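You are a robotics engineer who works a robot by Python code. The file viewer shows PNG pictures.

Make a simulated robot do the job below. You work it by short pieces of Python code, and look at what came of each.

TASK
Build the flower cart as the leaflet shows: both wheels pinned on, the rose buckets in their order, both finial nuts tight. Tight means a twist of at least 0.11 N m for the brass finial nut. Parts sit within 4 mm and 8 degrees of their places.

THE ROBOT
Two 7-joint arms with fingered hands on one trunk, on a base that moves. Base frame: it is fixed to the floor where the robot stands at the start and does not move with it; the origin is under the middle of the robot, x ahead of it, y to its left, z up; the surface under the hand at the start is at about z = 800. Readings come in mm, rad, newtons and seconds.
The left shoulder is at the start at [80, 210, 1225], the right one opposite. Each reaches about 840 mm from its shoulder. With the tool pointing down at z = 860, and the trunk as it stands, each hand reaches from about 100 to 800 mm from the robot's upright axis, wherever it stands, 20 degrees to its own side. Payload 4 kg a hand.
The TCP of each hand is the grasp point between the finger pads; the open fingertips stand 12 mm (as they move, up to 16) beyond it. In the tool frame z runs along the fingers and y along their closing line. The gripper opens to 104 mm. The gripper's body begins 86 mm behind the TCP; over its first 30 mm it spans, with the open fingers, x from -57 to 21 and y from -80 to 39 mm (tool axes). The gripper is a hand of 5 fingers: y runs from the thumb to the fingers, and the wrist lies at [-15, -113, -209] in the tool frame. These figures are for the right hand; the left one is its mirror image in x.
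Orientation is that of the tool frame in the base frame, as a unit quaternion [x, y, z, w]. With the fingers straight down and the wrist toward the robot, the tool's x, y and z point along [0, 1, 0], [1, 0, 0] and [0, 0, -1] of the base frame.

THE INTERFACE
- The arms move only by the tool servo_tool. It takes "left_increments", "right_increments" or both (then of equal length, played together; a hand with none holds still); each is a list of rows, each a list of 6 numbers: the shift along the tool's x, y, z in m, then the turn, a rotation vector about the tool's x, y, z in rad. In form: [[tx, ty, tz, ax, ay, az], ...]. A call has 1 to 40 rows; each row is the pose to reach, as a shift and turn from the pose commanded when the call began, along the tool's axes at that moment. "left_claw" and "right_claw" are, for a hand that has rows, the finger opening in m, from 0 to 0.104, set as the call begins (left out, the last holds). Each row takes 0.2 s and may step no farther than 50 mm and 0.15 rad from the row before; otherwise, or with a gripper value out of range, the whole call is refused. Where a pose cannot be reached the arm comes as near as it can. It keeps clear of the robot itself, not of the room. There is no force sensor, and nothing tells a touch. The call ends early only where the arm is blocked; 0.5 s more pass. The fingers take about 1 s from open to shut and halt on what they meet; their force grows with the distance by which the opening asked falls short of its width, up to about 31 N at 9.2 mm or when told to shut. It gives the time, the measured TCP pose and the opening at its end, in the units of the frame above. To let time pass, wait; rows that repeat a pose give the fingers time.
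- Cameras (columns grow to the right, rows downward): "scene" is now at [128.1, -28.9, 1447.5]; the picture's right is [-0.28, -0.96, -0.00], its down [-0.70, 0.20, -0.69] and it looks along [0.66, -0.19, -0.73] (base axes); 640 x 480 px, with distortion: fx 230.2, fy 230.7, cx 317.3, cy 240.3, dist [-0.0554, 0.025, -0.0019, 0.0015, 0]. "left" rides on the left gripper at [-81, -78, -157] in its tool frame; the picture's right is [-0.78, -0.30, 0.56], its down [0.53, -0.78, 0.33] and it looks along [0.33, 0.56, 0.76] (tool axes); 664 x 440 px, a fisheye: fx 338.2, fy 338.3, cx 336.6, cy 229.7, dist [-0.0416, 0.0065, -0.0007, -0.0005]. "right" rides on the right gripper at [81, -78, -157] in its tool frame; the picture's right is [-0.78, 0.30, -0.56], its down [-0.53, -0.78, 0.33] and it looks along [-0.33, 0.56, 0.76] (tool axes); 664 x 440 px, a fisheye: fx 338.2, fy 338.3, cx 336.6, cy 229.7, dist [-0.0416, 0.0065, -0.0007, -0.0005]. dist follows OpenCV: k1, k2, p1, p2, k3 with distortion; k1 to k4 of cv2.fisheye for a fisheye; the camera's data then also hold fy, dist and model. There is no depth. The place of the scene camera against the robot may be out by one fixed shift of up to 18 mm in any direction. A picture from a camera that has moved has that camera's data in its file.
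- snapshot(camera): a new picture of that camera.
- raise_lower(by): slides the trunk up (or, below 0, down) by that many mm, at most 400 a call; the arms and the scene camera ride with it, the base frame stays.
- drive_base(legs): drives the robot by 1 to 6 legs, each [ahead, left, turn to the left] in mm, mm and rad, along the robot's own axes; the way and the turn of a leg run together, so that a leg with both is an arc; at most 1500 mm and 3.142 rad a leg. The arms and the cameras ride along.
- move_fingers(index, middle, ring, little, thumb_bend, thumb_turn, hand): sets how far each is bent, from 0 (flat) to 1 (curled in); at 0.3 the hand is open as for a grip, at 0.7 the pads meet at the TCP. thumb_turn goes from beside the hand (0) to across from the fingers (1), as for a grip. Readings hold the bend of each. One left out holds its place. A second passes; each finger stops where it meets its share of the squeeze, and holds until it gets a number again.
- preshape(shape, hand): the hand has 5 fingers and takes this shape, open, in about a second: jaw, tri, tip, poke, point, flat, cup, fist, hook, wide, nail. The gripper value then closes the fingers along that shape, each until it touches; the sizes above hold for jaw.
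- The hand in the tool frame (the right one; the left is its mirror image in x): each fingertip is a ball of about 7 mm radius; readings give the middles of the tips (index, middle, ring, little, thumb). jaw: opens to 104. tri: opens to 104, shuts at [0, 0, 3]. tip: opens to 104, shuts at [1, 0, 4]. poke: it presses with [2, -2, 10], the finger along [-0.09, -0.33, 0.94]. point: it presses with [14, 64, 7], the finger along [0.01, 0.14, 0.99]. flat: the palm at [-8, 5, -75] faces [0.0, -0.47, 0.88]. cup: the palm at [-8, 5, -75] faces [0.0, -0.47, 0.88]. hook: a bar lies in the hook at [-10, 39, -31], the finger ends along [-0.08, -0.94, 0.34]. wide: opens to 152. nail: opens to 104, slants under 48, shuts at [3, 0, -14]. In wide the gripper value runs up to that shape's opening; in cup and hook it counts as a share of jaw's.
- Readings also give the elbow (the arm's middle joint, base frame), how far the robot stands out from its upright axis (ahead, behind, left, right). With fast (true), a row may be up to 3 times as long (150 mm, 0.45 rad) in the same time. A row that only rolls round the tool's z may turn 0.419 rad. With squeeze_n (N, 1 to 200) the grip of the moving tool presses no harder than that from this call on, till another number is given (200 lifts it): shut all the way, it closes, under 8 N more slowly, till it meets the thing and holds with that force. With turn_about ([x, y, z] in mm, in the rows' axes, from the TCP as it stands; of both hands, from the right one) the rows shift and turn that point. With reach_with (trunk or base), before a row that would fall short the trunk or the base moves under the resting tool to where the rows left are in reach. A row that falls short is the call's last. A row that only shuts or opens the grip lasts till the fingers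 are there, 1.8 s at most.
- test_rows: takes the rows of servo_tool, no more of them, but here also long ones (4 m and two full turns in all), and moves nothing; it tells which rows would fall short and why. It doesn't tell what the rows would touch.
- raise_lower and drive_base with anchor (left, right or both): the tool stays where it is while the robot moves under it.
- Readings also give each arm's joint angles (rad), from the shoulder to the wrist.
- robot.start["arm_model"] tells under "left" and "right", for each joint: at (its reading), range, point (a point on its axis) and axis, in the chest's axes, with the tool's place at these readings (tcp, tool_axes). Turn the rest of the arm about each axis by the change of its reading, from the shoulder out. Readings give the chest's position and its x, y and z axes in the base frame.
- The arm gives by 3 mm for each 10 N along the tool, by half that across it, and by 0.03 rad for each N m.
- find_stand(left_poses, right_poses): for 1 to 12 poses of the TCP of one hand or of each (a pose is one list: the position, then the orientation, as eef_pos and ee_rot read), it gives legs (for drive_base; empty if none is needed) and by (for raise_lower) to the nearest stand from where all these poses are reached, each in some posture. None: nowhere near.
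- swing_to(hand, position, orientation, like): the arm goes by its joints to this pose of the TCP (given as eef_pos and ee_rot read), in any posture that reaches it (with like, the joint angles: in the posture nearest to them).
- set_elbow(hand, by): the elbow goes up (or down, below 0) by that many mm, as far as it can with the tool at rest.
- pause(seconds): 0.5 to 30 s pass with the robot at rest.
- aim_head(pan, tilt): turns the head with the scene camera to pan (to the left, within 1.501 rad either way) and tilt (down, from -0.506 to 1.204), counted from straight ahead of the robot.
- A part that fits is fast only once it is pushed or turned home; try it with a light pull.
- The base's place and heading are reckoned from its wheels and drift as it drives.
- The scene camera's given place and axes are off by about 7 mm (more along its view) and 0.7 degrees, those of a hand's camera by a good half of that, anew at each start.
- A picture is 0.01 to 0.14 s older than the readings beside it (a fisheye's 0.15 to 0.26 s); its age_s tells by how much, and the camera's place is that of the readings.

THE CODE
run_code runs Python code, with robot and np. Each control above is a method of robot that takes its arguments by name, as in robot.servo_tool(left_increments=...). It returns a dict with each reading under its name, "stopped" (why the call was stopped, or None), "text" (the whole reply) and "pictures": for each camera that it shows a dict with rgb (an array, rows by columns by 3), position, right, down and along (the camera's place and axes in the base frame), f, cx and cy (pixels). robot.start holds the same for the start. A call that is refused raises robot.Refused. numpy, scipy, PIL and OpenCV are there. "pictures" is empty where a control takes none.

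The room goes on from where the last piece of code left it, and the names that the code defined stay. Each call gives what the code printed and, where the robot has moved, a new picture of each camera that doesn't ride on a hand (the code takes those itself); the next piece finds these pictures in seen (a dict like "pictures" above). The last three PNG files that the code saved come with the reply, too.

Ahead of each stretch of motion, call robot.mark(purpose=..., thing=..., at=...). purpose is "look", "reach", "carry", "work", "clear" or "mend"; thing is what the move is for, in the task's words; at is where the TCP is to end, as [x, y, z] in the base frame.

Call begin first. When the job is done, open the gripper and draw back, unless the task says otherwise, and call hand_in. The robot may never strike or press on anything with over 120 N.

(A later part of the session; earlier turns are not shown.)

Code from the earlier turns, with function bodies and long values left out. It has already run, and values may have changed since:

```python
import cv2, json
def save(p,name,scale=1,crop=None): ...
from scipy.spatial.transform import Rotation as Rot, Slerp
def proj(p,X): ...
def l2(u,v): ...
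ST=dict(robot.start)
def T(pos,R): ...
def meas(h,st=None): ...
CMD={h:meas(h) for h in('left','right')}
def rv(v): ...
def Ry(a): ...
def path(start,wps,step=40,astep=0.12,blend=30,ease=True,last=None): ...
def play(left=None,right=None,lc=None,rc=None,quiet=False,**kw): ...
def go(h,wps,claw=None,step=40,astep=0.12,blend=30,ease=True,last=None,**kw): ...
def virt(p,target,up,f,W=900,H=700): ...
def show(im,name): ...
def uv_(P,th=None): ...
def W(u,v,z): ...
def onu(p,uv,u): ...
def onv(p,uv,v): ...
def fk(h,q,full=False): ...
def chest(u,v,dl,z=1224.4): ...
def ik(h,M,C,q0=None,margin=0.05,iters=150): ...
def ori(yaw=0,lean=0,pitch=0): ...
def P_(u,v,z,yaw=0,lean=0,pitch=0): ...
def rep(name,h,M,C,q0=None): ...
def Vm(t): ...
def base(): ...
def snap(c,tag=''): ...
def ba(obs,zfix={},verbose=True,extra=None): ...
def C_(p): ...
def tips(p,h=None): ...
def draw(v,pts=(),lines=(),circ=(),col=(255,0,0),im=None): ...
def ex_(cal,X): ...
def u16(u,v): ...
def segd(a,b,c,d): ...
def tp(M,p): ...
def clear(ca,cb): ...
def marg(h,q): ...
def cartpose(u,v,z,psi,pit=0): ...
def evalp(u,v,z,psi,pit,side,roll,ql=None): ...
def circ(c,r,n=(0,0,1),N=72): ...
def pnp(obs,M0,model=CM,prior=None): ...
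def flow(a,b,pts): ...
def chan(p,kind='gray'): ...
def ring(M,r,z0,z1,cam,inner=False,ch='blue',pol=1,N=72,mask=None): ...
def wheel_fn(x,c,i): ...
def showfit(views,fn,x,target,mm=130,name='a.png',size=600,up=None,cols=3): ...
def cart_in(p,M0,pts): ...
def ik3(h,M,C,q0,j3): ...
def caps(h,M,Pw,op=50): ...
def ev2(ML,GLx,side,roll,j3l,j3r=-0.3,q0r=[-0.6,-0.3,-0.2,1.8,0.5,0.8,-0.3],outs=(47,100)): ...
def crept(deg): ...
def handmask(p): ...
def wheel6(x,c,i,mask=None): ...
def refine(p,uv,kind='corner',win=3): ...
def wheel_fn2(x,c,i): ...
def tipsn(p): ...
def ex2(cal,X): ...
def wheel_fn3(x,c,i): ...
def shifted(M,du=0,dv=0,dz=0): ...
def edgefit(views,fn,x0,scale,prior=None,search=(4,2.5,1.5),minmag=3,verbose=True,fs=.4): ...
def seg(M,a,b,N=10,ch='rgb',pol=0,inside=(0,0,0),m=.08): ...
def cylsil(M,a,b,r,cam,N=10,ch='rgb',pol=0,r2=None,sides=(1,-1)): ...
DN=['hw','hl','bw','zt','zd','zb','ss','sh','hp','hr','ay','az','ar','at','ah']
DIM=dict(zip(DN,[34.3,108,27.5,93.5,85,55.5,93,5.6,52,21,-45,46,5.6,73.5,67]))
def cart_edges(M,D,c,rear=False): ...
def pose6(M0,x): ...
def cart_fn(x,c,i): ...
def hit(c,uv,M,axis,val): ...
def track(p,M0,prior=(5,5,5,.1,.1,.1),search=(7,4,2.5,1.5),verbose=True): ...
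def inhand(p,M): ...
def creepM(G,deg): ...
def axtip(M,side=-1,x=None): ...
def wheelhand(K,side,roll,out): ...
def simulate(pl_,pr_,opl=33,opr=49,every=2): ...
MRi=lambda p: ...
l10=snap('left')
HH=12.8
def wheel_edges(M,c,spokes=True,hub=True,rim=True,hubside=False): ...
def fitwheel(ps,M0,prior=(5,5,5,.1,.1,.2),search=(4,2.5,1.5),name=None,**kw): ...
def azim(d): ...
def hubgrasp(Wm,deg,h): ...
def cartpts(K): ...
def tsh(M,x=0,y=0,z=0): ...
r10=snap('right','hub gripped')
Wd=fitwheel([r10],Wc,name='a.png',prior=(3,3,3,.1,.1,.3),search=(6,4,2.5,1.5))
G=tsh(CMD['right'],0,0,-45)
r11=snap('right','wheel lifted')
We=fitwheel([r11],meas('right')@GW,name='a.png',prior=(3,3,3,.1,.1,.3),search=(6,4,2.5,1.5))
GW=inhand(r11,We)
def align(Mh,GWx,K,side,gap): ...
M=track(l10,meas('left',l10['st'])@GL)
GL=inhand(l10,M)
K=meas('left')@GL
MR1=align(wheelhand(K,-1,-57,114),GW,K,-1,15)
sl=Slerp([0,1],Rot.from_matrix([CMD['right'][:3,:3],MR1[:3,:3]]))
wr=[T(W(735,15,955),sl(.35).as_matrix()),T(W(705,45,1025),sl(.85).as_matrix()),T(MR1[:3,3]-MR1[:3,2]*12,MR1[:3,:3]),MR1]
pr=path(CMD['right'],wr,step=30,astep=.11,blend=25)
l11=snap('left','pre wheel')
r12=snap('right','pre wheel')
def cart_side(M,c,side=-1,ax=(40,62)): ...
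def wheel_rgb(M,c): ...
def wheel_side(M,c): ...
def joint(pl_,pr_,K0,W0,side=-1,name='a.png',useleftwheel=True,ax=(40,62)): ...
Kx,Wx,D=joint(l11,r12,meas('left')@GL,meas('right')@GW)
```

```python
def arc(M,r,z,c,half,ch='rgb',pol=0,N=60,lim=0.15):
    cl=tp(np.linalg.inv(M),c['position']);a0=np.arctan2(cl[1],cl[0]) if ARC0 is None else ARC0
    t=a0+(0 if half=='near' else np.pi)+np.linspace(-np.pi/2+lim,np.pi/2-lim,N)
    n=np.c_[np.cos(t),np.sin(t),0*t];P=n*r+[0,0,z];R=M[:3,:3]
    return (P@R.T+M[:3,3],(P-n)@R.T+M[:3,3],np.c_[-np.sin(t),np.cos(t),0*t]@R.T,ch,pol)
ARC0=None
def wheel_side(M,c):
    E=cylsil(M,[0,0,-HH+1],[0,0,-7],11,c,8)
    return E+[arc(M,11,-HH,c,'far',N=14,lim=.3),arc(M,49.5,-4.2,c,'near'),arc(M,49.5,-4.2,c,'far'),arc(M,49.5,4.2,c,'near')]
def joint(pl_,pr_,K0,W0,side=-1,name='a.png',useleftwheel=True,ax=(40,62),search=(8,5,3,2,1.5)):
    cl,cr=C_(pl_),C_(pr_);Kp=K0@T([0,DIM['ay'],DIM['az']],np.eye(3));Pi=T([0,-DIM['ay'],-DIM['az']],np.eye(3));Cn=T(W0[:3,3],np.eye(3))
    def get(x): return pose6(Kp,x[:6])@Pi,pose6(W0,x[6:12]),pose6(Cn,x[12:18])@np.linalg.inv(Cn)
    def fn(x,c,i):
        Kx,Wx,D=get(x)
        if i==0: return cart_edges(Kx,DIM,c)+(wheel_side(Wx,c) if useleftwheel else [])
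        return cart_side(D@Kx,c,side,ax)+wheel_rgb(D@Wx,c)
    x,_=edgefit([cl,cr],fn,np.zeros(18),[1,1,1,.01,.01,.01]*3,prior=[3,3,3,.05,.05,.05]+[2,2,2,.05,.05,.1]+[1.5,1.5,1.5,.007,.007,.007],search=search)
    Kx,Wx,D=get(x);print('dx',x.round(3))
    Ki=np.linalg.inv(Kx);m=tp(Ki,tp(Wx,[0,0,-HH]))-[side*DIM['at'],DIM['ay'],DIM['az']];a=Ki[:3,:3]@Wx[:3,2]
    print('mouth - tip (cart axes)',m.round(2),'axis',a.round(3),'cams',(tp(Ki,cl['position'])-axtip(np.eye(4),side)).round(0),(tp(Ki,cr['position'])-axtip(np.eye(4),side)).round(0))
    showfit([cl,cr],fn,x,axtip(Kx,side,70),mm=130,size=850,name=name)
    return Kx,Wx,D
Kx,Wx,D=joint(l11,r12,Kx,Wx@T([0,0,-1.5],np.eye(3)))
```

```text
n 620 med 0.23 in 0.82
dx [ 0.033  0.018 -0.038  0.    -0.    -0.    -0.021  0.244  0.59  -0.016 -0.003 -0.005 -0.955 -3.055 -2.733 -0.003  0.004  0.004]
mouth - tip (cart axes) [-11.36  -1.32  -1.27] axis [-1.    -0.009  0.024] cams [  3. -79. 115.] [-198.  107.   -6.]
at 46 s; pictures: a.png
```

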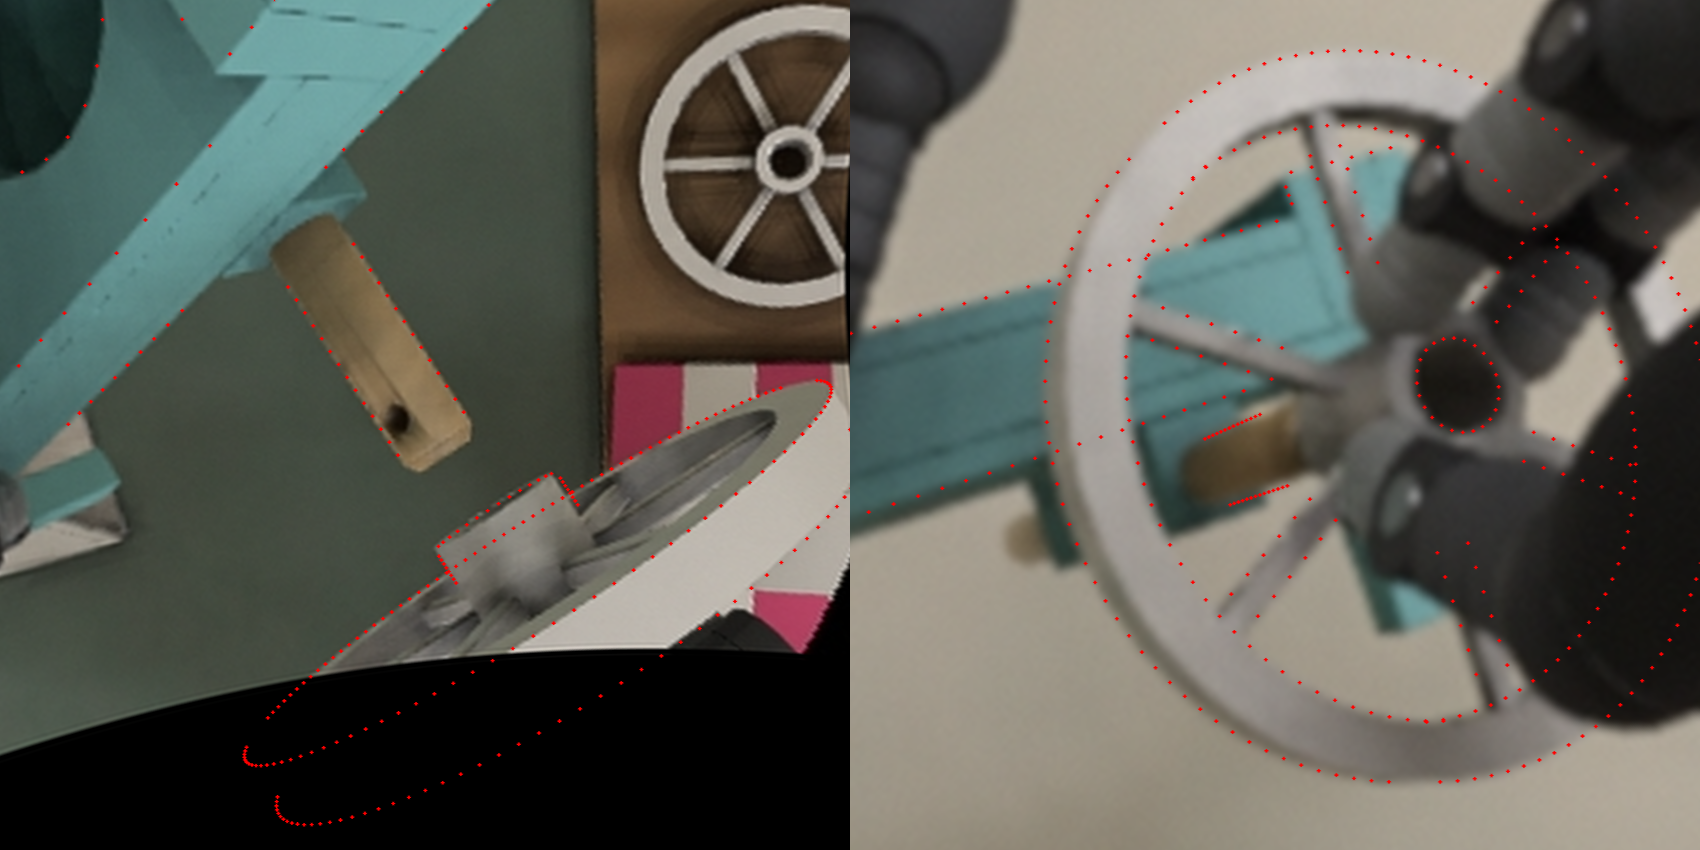

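```python
def wheelto(Wx,Kx,side,gap):
    a=Wx[:3,2];b=side*Kx[:3,0];ax=np.cross(a,b);s=np.linalg.norm(ax)
    return T(axtip(Kx,side,DIM['at']+gap+HH),rv(ax/s*np.arctan2(s,a@b))@Wx[:3,:3])
Wd=wheelto(Wx,Kx,-1,2.5);G=Wd@np.linalg.inv(Wx)@CMD['right']
robot.mark(purpose='carry',thing='wheel',at=list(G[:3,3].round()))
play(right=path(CMD['right'],[G],step=5,astep=.02,ease=False)+[G])
l12=snap('left');r13=snap('right')
Kx,Wx,D=joint(l12,r13,Kx,Wd,ax=(38,54),search=(4,3,2,1.5))
```

```text
right pos [ 741.9 -119.1 1045.4] err [0.3 1.7 1.7] rot err [0.004 0.001 0.008] grip 12.5 q [1.489, -0.433, -1.457, 1.482, 2.421, -0.733, -2.096]
n 659 med 0.22 in 0.84
dx [ 0.041 -0.026  0.036  0.    -0.    -0.    -0.263 -0.963  1.641  0.003  0.004 -0.003  2.053 -2.173 -0.805 -0.002  0.006  0.006]
mouth - tip (cart axes) [-4.18 -0.12 -0.98] axis [-1.    -0.005 -0.   ] cams [  3. -79. 115.] [-187.  109.   -8.]
at 47 s; pictures: scene, a.png
```

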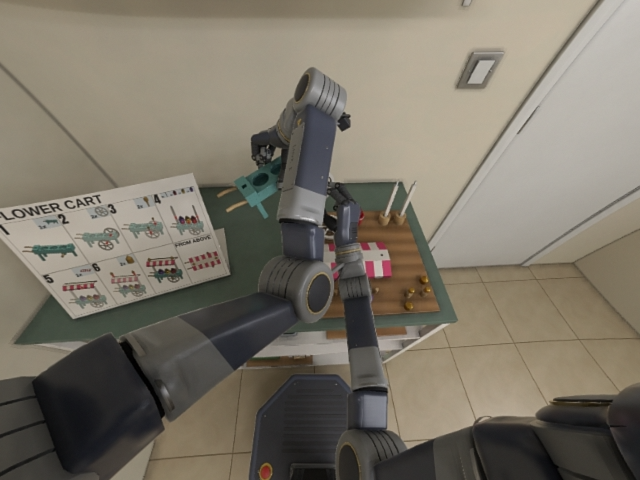

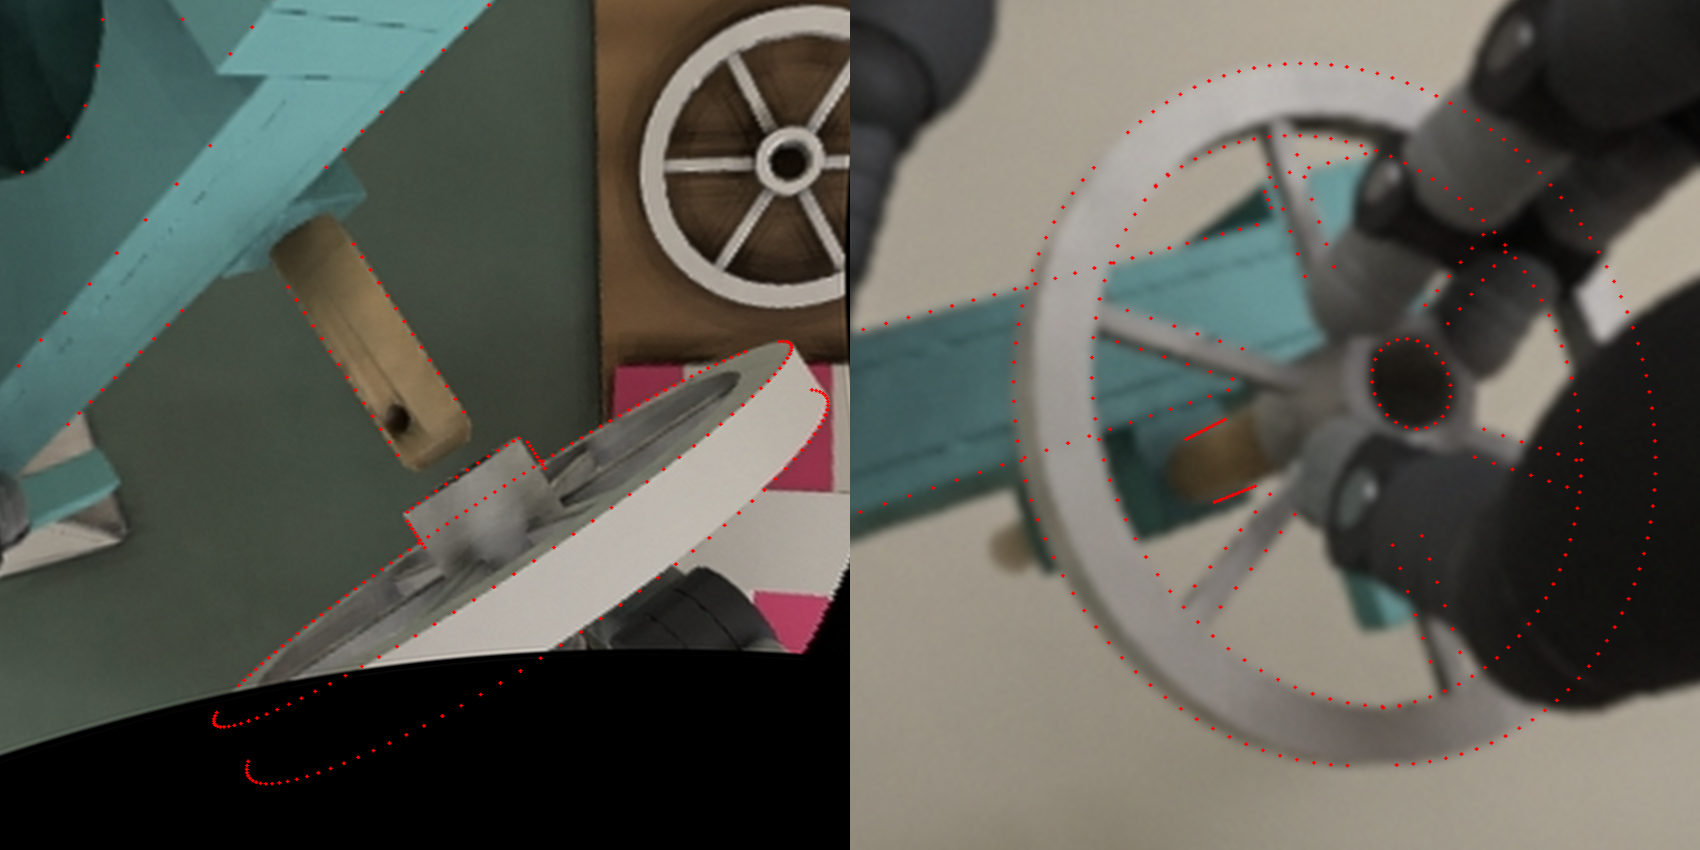

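```python
def wmove(Wx,Kx,side,gaps): return [wheelto(Wx,Kx,side,g)@np.linalg.inv(Wx)@CMD['right'] for g in gaps]
ps=wmove(Wx,Kx,-1,[2.5,1,-1.5,-4,-7,-7]);Wd=wheelto(Wx,Kx,-1,-7)
robot.mark(purpose='work',thing='wheel onto axle',at=list(ps[-1][:3,3].round()))
play(right=ps)
l13=snap('left');r14=snap('right')
Kx,Wx,D=joint(l13,r14,Kx,Wd,ax=(37,46),search=(6,4,3,2,1.5))
```

```text
right pos [ 752.7 -117.3 1045.4] err [0.3 0.4 0.8] rot err [ 0.003 -0.004 -0.001] grip 12.4 q [1.56, -0.463, -1.513, 1.442, 2.402, -0.749, -2.114]
n 682 med 0.25 in 0.79
dx [ 0.181 -0.237  0.295 -0.006 -0.001  0.002  0.878  0.406  0.367  0.001 -0.008  0.005  0.866 -1.03  -0.127 -0.     0.008  0.001]
mouth - tip (cart axes) [ 6.45 -0.29  0.61] axis [-1.     0.009 -0.004] cams [  2. -79. 115.] [-176.  112.   -6.]
at 48 s; pictures: scene, a.png
```

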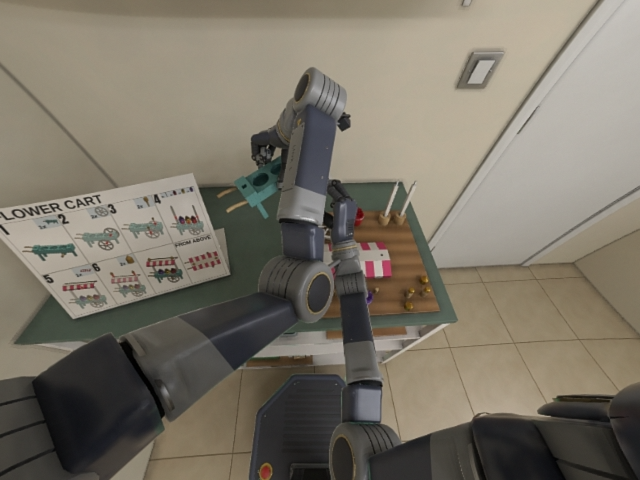

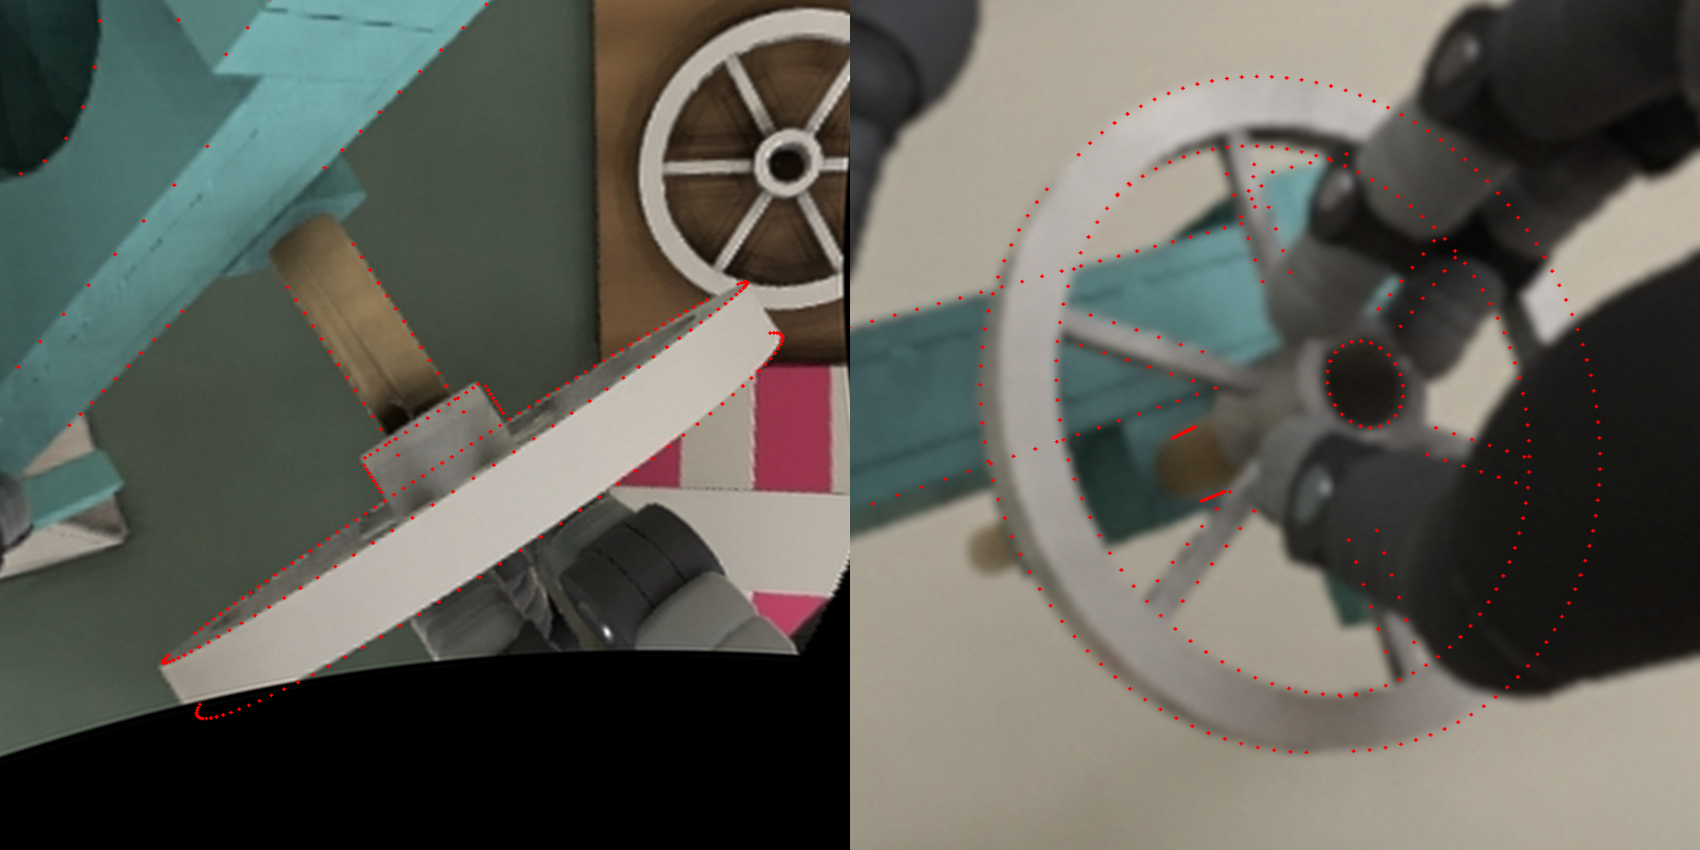

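```python
ps=wmove(Wx,Kx,-1,[-11,-17,-23,-29,-34,-37,-39,-39]);Wd=wheelto(Wx,Kx,-1,-39);Kprev=Kx
robot.mark(purpose='work',thing='wheel onto axle',at=list(ps[-1][:3,3].round()))
play(right=ps)
l14=snap('left');r15=snap('right')
def wheel_side(M,c):
    cl=tp(np.linalg.inv(M),c['position']);s=np.sign(cl[2])
    E=cylsil(M,[0,0,s*(HH-1)],[0,0,s*7],11,c,8)
    return E+[arc(M,49.5,s*4.2,c,'near'),arc(M,49.5,s*4.2,c,'far'),arc(M,49.5,-s*4.2,c,'near')]
Kx,Wx,D=joint(l14,r15,Kx,Wd,ax=(66,73),search=(6,4,3,2,1.5))
```

```text
right pos [ 783.2 -109.6 1044.9] err [-0.7  0.1  0.9] rot err [ 0.    -0.    -0.003] grip 11.9 q [1.735, -0.529, -1.646, 1.339, 2.328, -0.764, -2.115]
n 630 med 0.26 in 0.76
dx [-0.119  0.171 -0.201  0.005  0.     0.002  0.346 -0.022 -0.188 -0.022  0.005 -0.005  1.368 -1.97  -2.673  0.001 -0.001 -0.005]
mouth - tip (cart axes) [39.3  -0.5   0.04] axis [-1.     0.007  0.021] cams [  2. -78. 115.] [-144.  111.   -9.]
at 50 s; pictures: scene, a.png
```

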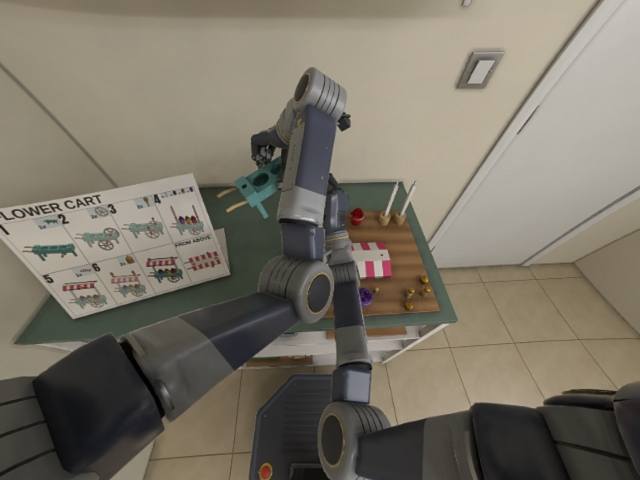

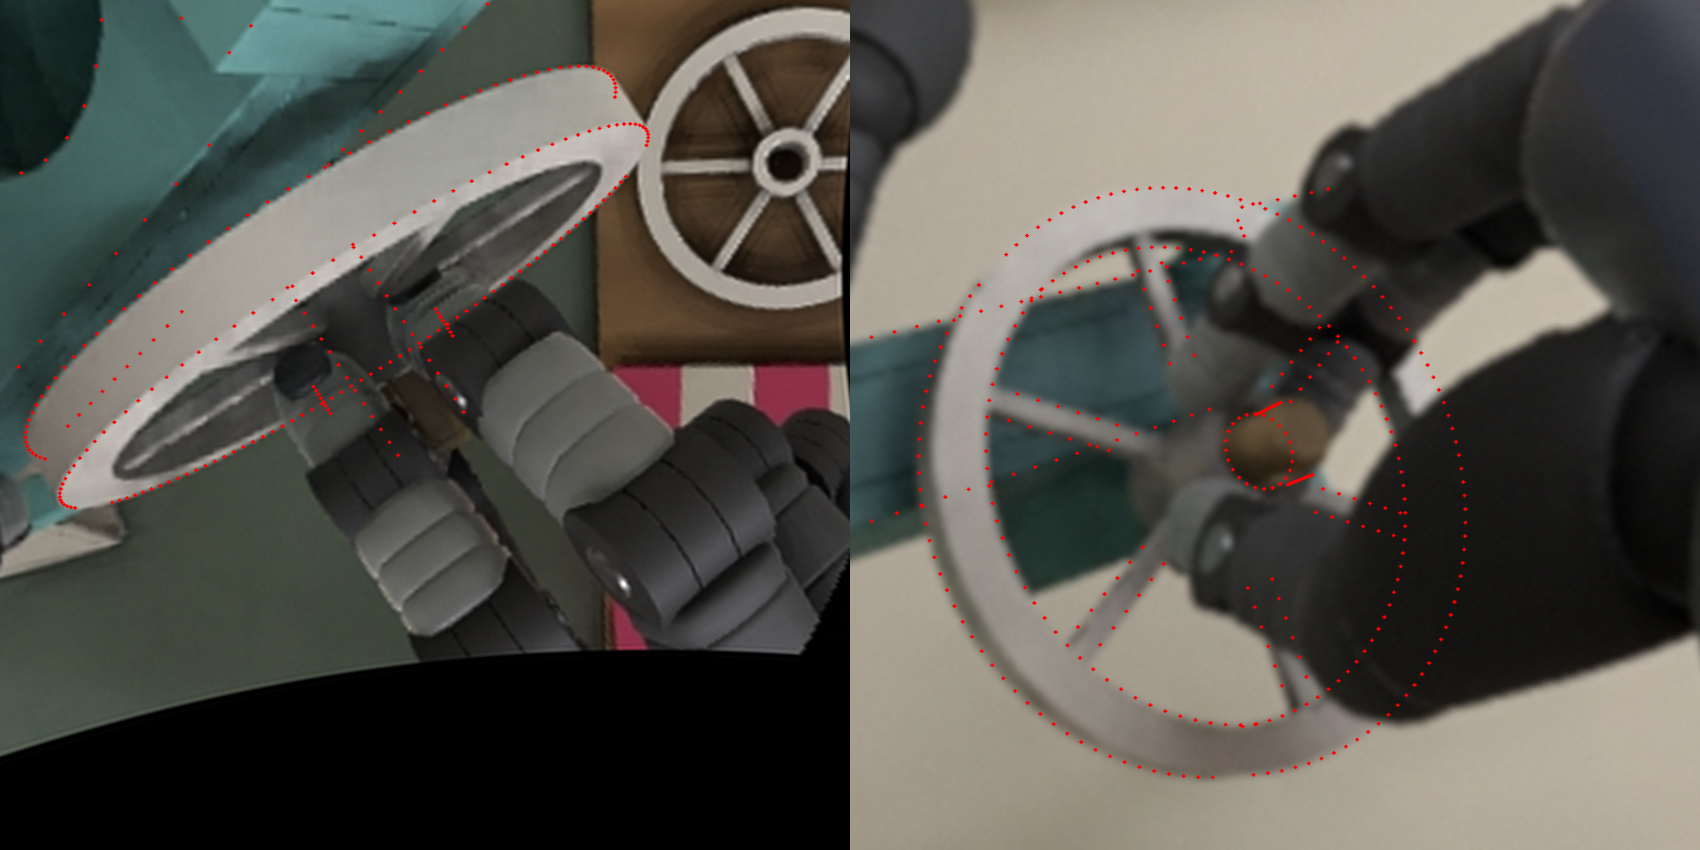

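```python
G=tsh(CMD['right'],0,0,2.0)
play(right=[G,G],quiet=True)
l15=snap('left')
def lfit(p,K0,W0,side=-1,name=None):
    c=C_(p);Kp=K0@T([0,DIM['ay'],DIM['az']],np.eye(3));Pi=T([0,-DIM['ay'],-DIM['az']],np.eye(3));rel=np.linalg.inv(K0)@W0
    def get(x):
        Kx=pose6(Kp,x[:6])@Pi;return Kx,pose6(Kx@rel,x[6:12])
    def fn(x,c,i):
        Kx,Wx=get(x);return cart_edges(Kx,DIM,c)[:-2]+cylsil(Kx,[side*64,DIM['ay'],DIM['az']],[side*73,DIM['ay'],DIM['az']],DIM['ar'],c,8)+wheel_side(Wx,c)
    x,_=edgefit([c],fn,np.zeros(12),[1,1,1,.01,.01,.01]*2,prior=[2,2,2,.05,.05,.05,.3,.3,5,.02,.02,.01],search=(8,5,3,2,1.5))
    Kx,Wx=get(x);print(x.round(3),'mouth x',tp(np.linalg.inv(Kx),tp(Wx,[0,0,-HH])).round(1))
    if name: showfit([c],fn,x,axtip(Kx,side,55),mm=150,size=900,name=name)
    return Kx,Wx
Kx,Wx=lfit(l15,Kx,Wx)
robot.mark(purpose='clear',thing='wheel',at=list(tsh(G,0,0,-45)[:3,3].round()))
play(right=[G,G],rc=40,quiet=True)
go('right',tsh(G,0,0,-40),step=20)
l16=snap('left');r16=snap('right')
Kx,Wx=lfit(l16,Kx,Wx,name='a.png');save(r16,'r.png',2)
```

```text
n 353 med 0.29 in 0.76
[ 1.346  0.181  0.288 -0.004 -0.006  0.012 -0.54   0.189 -0.642 -0.003 -0.008 -0.   ] mouth x [-35.6 -44.4  45.4]
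right pos [ 746.9 -120.8 1042.1] err [-0.6 -0.5 -0.3] rot err [ 0.001  0.001 -0.001] grip 41.0 q [1.527, -0.442, -1.484, 1.464, 2.402, -0.738, -2.093]
n 297 med 0.31 in 0.75
[-3.1    1.477 -1.576  0.033  0.02  -0.024  0.335 -0.568 -1.226  0.016  0.041 -0.   ] mouth x [-34.3 -44.4  45. ]
at 54 s; pictures: scene, a.png, r.png
```

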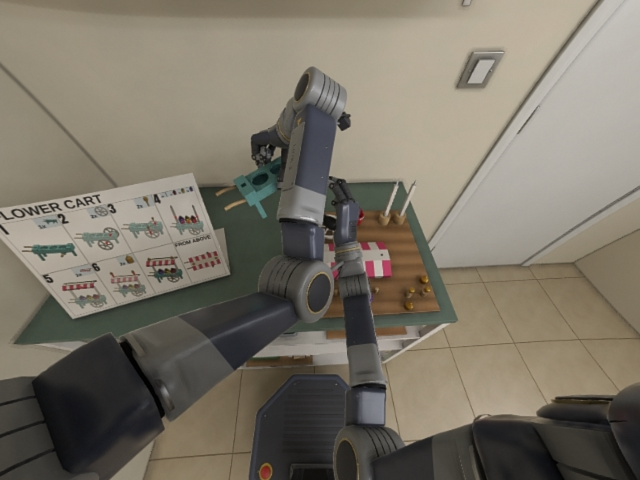

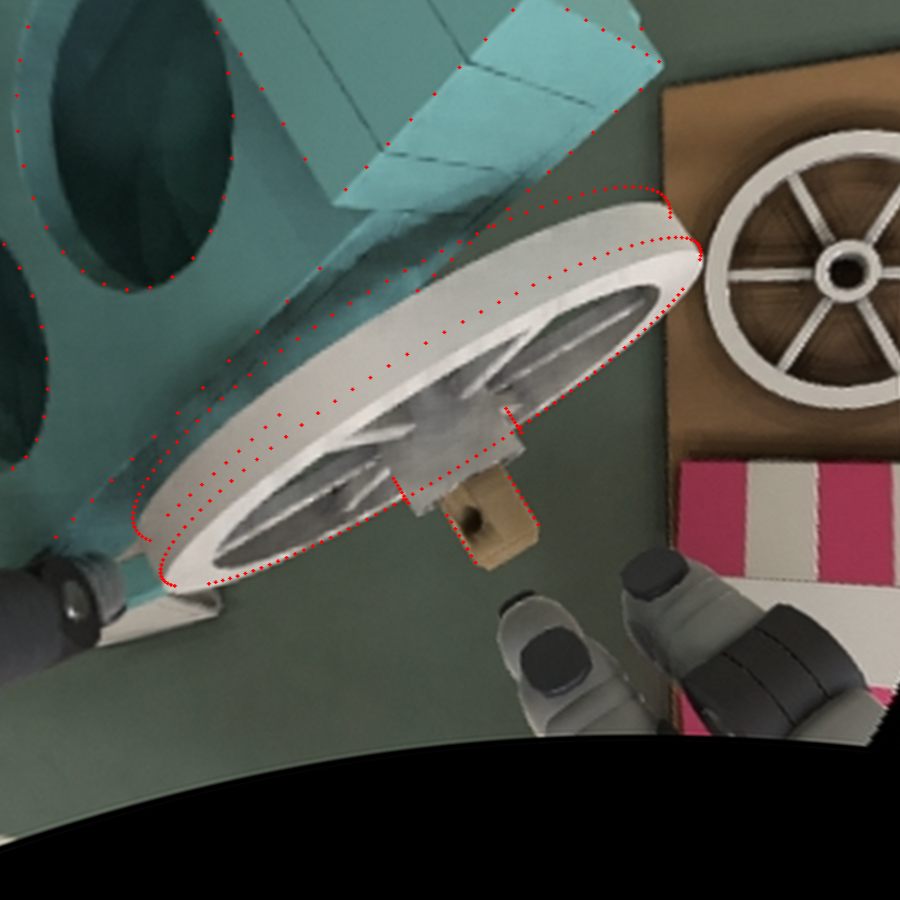

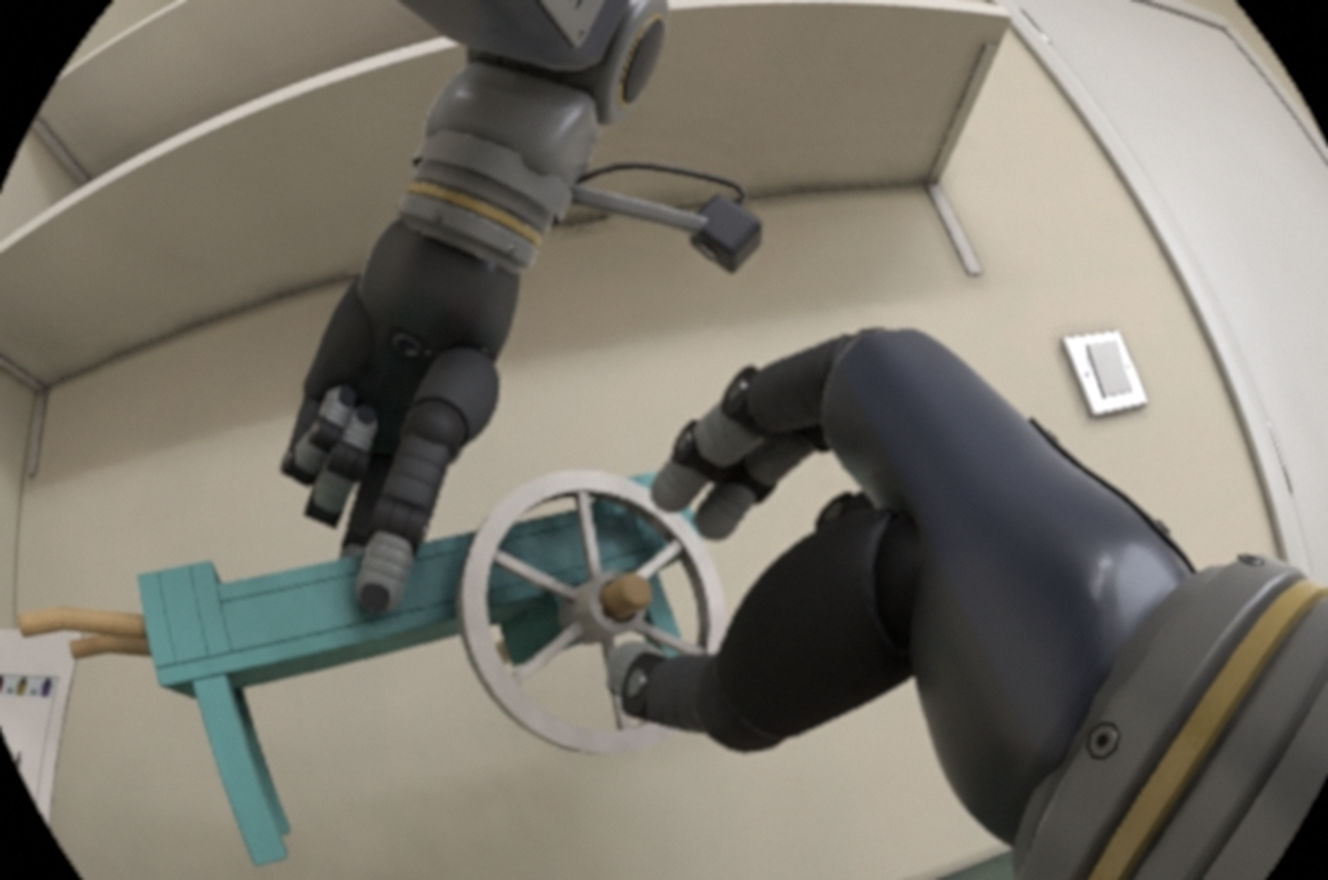

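```python
print(ST['left_fingertips'],ST['left_bend'],ST['left_grip_width'])
save(l16,'l.png',2)
```

```text
[[-8.8, 38.8, 4.3], [8.9, 39.3, 3.8], [24.6, -4.9, -64.4], [36.5, -5.5, -70.5], [1.3, -39.1, 3.2]] [0.45, 0.45, 1.0, 1.0, 0.55, 1.0] 54.6
at 54 s; pictures: l.png
```

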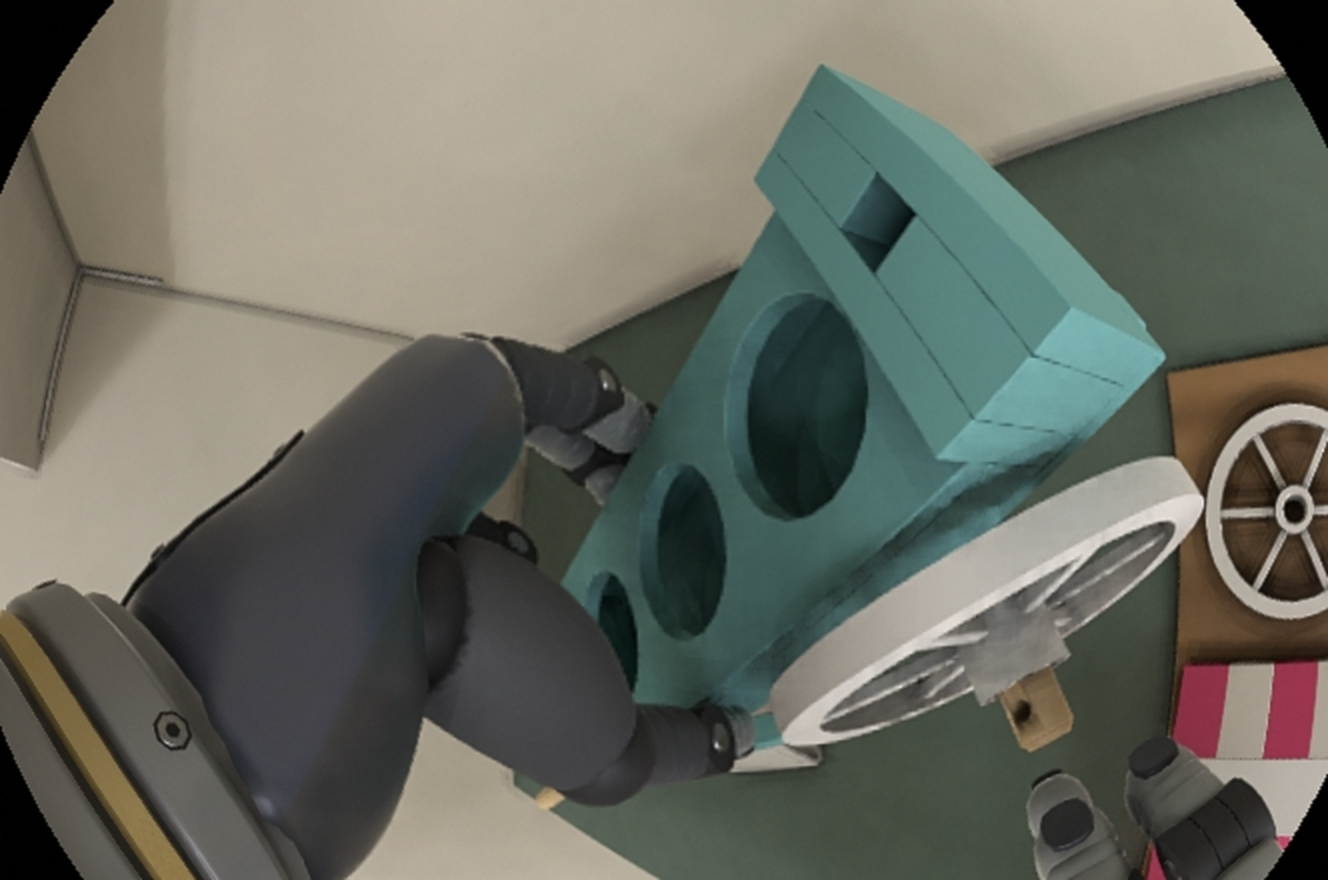

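```python
def CPTS():
    D=DIM;hw,hl,bw,zt,zd,zb=[D[k] for k in DN[:6]]
    return dict(cFf=[hw,-hl,zt],cFfi=[hw,-hl+bw,zt],cFn=[-hw,-hl,zt],cFni=[-hw,-hl+bw,zt],cFnb=[-hw,-hl,zb],sockF=[0,-D['ss'],zt],sockR=[0,D['ss'],zt],axhole=[-D['ah'],D['ay']-.7,D['az']+5.5],axholeF=[D['ah'],D['ay'],D['az']+5.5],b3=[0,-D['hp'],zd],b2=[0,0,zd],b1=[0,D['hp'],zd])
o=dict(cFf=l2(822,64),cFfi=l2(754,180),cFn=l2(1072,308),cFni=l2(938,459),cFnb=l2(1166,357),sockF=l2(878,223),axhole=l2(1022,713))
Kp,x,f=pnp([(C_(l16),k,uv) for k,uv in o.items()],meas('left')@GL,CPTS());print(x[:3],np.degrees(x[3:]),f.round(1))
W0=T(axtip(Kp,-1,36+HH),Kp[:3,:3]@Ry(-np.pi/2))
Kx,Wx=lfit(l16,Kp,W0,name='a.png')
print(uv_(Kx[:3,0]),np.degrees(Rot.from_matrix(np.linalg.inv(meas('left')@GL)[:3,:3]@Kx[:3,:3]).as_rotvec()),axtip(inhand(l16,Kx)),axtip(GL))
c=C_(r16);v=virt(c,axtip(Kx),[0,0,1],1100,1300,700)
im=v['rgb'].copy()
for P,*_ in cart_side(Kx,c)+wheel_rgb(Wx,c)[:2]:
    for q in np.atleast_2d(proj(v,P)): cv2.circle(im,(int(q[0]*16),int(q[1]*16)),20,(255,0,0),-1,cv2.LINE_AA,4)
show(im,'b.png')
```

```text
[-4.046  4.64   2.755] [ 2.11   1.104 -0.765] [-0.4  0.6  0.1  0.2  0.6  0.1 -0.6 -0.4  0.4  1.1 -0.5 -0.8  0.4 -0.6]
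n 371 med 0.23 in 0.78
[ 0.172 -0.605  0.06  -0.009 -0.002 -0.002 -0.449  0.138 -0.661  0.011  0.001  0.   ] mouth x [-35.3 -44.1  45. ]
[ 0.848  0.53  -0.013] [ 1.575  1.012 -0.855] [-68.002 -78.246 -10.905] [-72.261 -74.626 -10.67 ]
at 54 s; pictures: a.png, b.png
```

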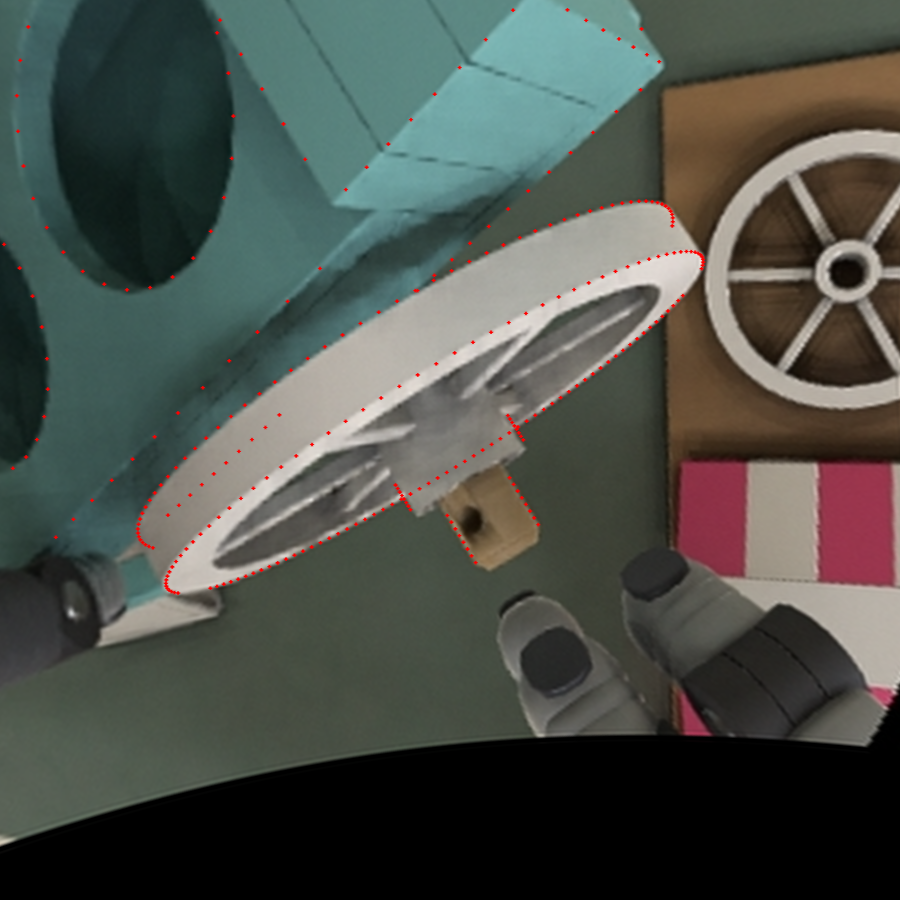

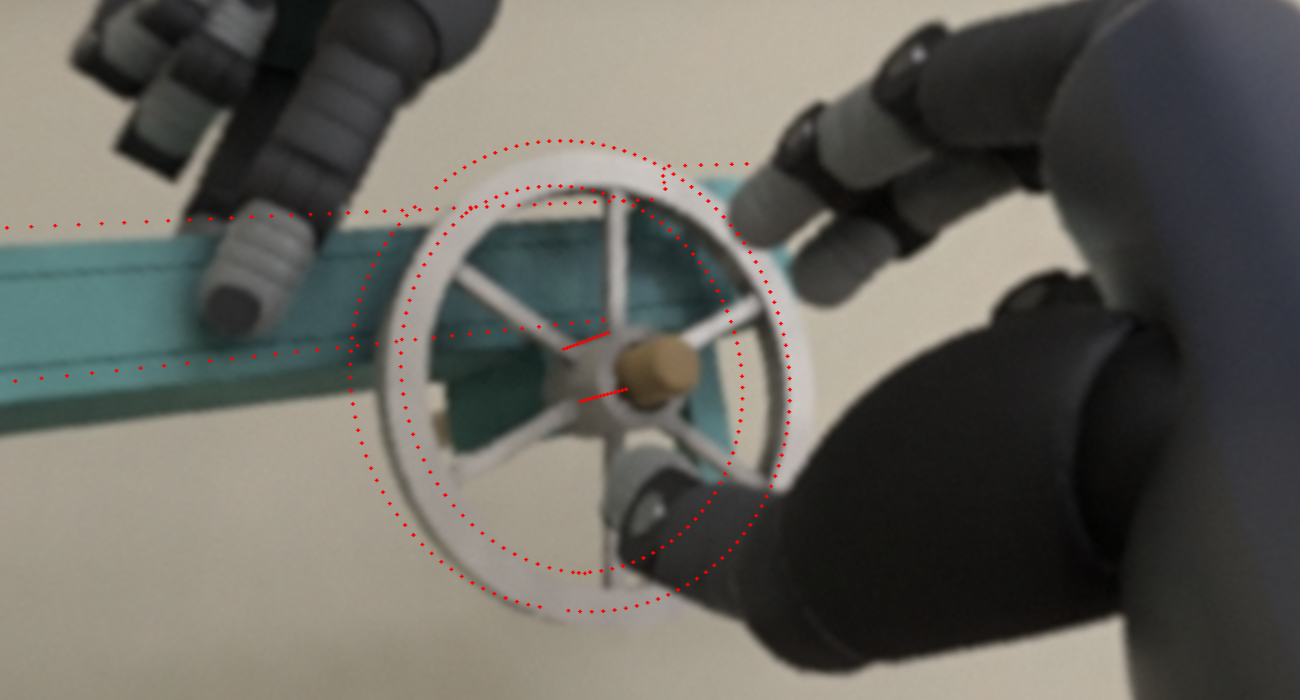

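```python
D_=DIM;hw,hl,bw,zt,zd,zb=[DIM[k] for k in DN[:6]]
ob=[(C_(l16),k,uv) for k,uv in o.items()]+[(C_(r16),np.array([-hw,hl,zt]),l2(139,575)),(C_(r16),np.array([-hw,hl-bw,zt]),l2(212,562)),(C_(r16),np.array([-hw,hl,zb]),l2(160,685)),(C_(r16),np.array([-75.5,DIM['ay'],DIM['az']]),l2(629,594))]
Kp,x,f=pnp(ob,meas('left')@GL,CPTS());print(x[:3],np.degrees(x[3:]),f.round(1))
ob=[(C_(r12),np.array([-hw,hl,zt]),l2(151,596)),(C_(r12),np.array([-hw,hl-bw,zt]),l2(220,581)),(C_(r12),np.array([-hw,hl,zb]),l2(176,699))]
print([(proj(c,tp(meas('left',l11['st'])@GL,P))-uv).round(1) for c,P,uv in ob])
W0=T(axtip(Kp,-1,36+HH),Kp[:3,:3]@Ry(-np.pi/2))
Kx,Wx,D=joint(l16,r16,Kp,W0,ax=(64,72),search=(6,4,3,2,1.5))
print(uv_(Kx[:3,0]),np.degrees(Rot.from_matrix(np.linalg.inv(meas('left')@GL)[:3,:3]@Kx[:3,:3]).as_rotvec()),axtip(inhand(l16,Kx)),axtip(GL))
ims=[virt(C_(p),tp(Kx,[-35,60,60]),[0,0,1],1200,800,600)['rgb'] for p in(r12,r16)];show(np.hstack(ims),'b.png')
```

```text
[-3.447  2.345  0.529] [ 0.762  1.02  -1.138] [-0.5 -0.4  1.1 -0.4  0.3  0.7  0.1 -0.1  1.9 -0.3 -0.1 -1.   3.  -2.7 -3.2  0.8 -4.1 -0.4 -2.   0.7 -4.1 -3.2]
[array([-0.2, -3.3]), array([-0.7, -3.7]), array([ 0.2, -3.1])]
n 629 med 0.31 in 0.7
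dx [-0.072  0.684  1.14   0.014 -0.     0.005  0.813  0.499 -0.517  0.016  0.001 -0.129  5.765 -3.821 -1.999 -0.015 -0.002  0.088]
mouth - tip (cart axes) [40.09  0.18 -0.33] axis [-1.    -0.012  0.001] cams [  3. -78. 118.] [-183.  104.  -17.]
[ 0.848  0.529 -0.013] [ 1.59   1.004 -0.887] [-67.967 -78.19  -10.826] [-72.261 -74.626 -10.67 ]
at 54 s; pictures: a.png, b.png
```

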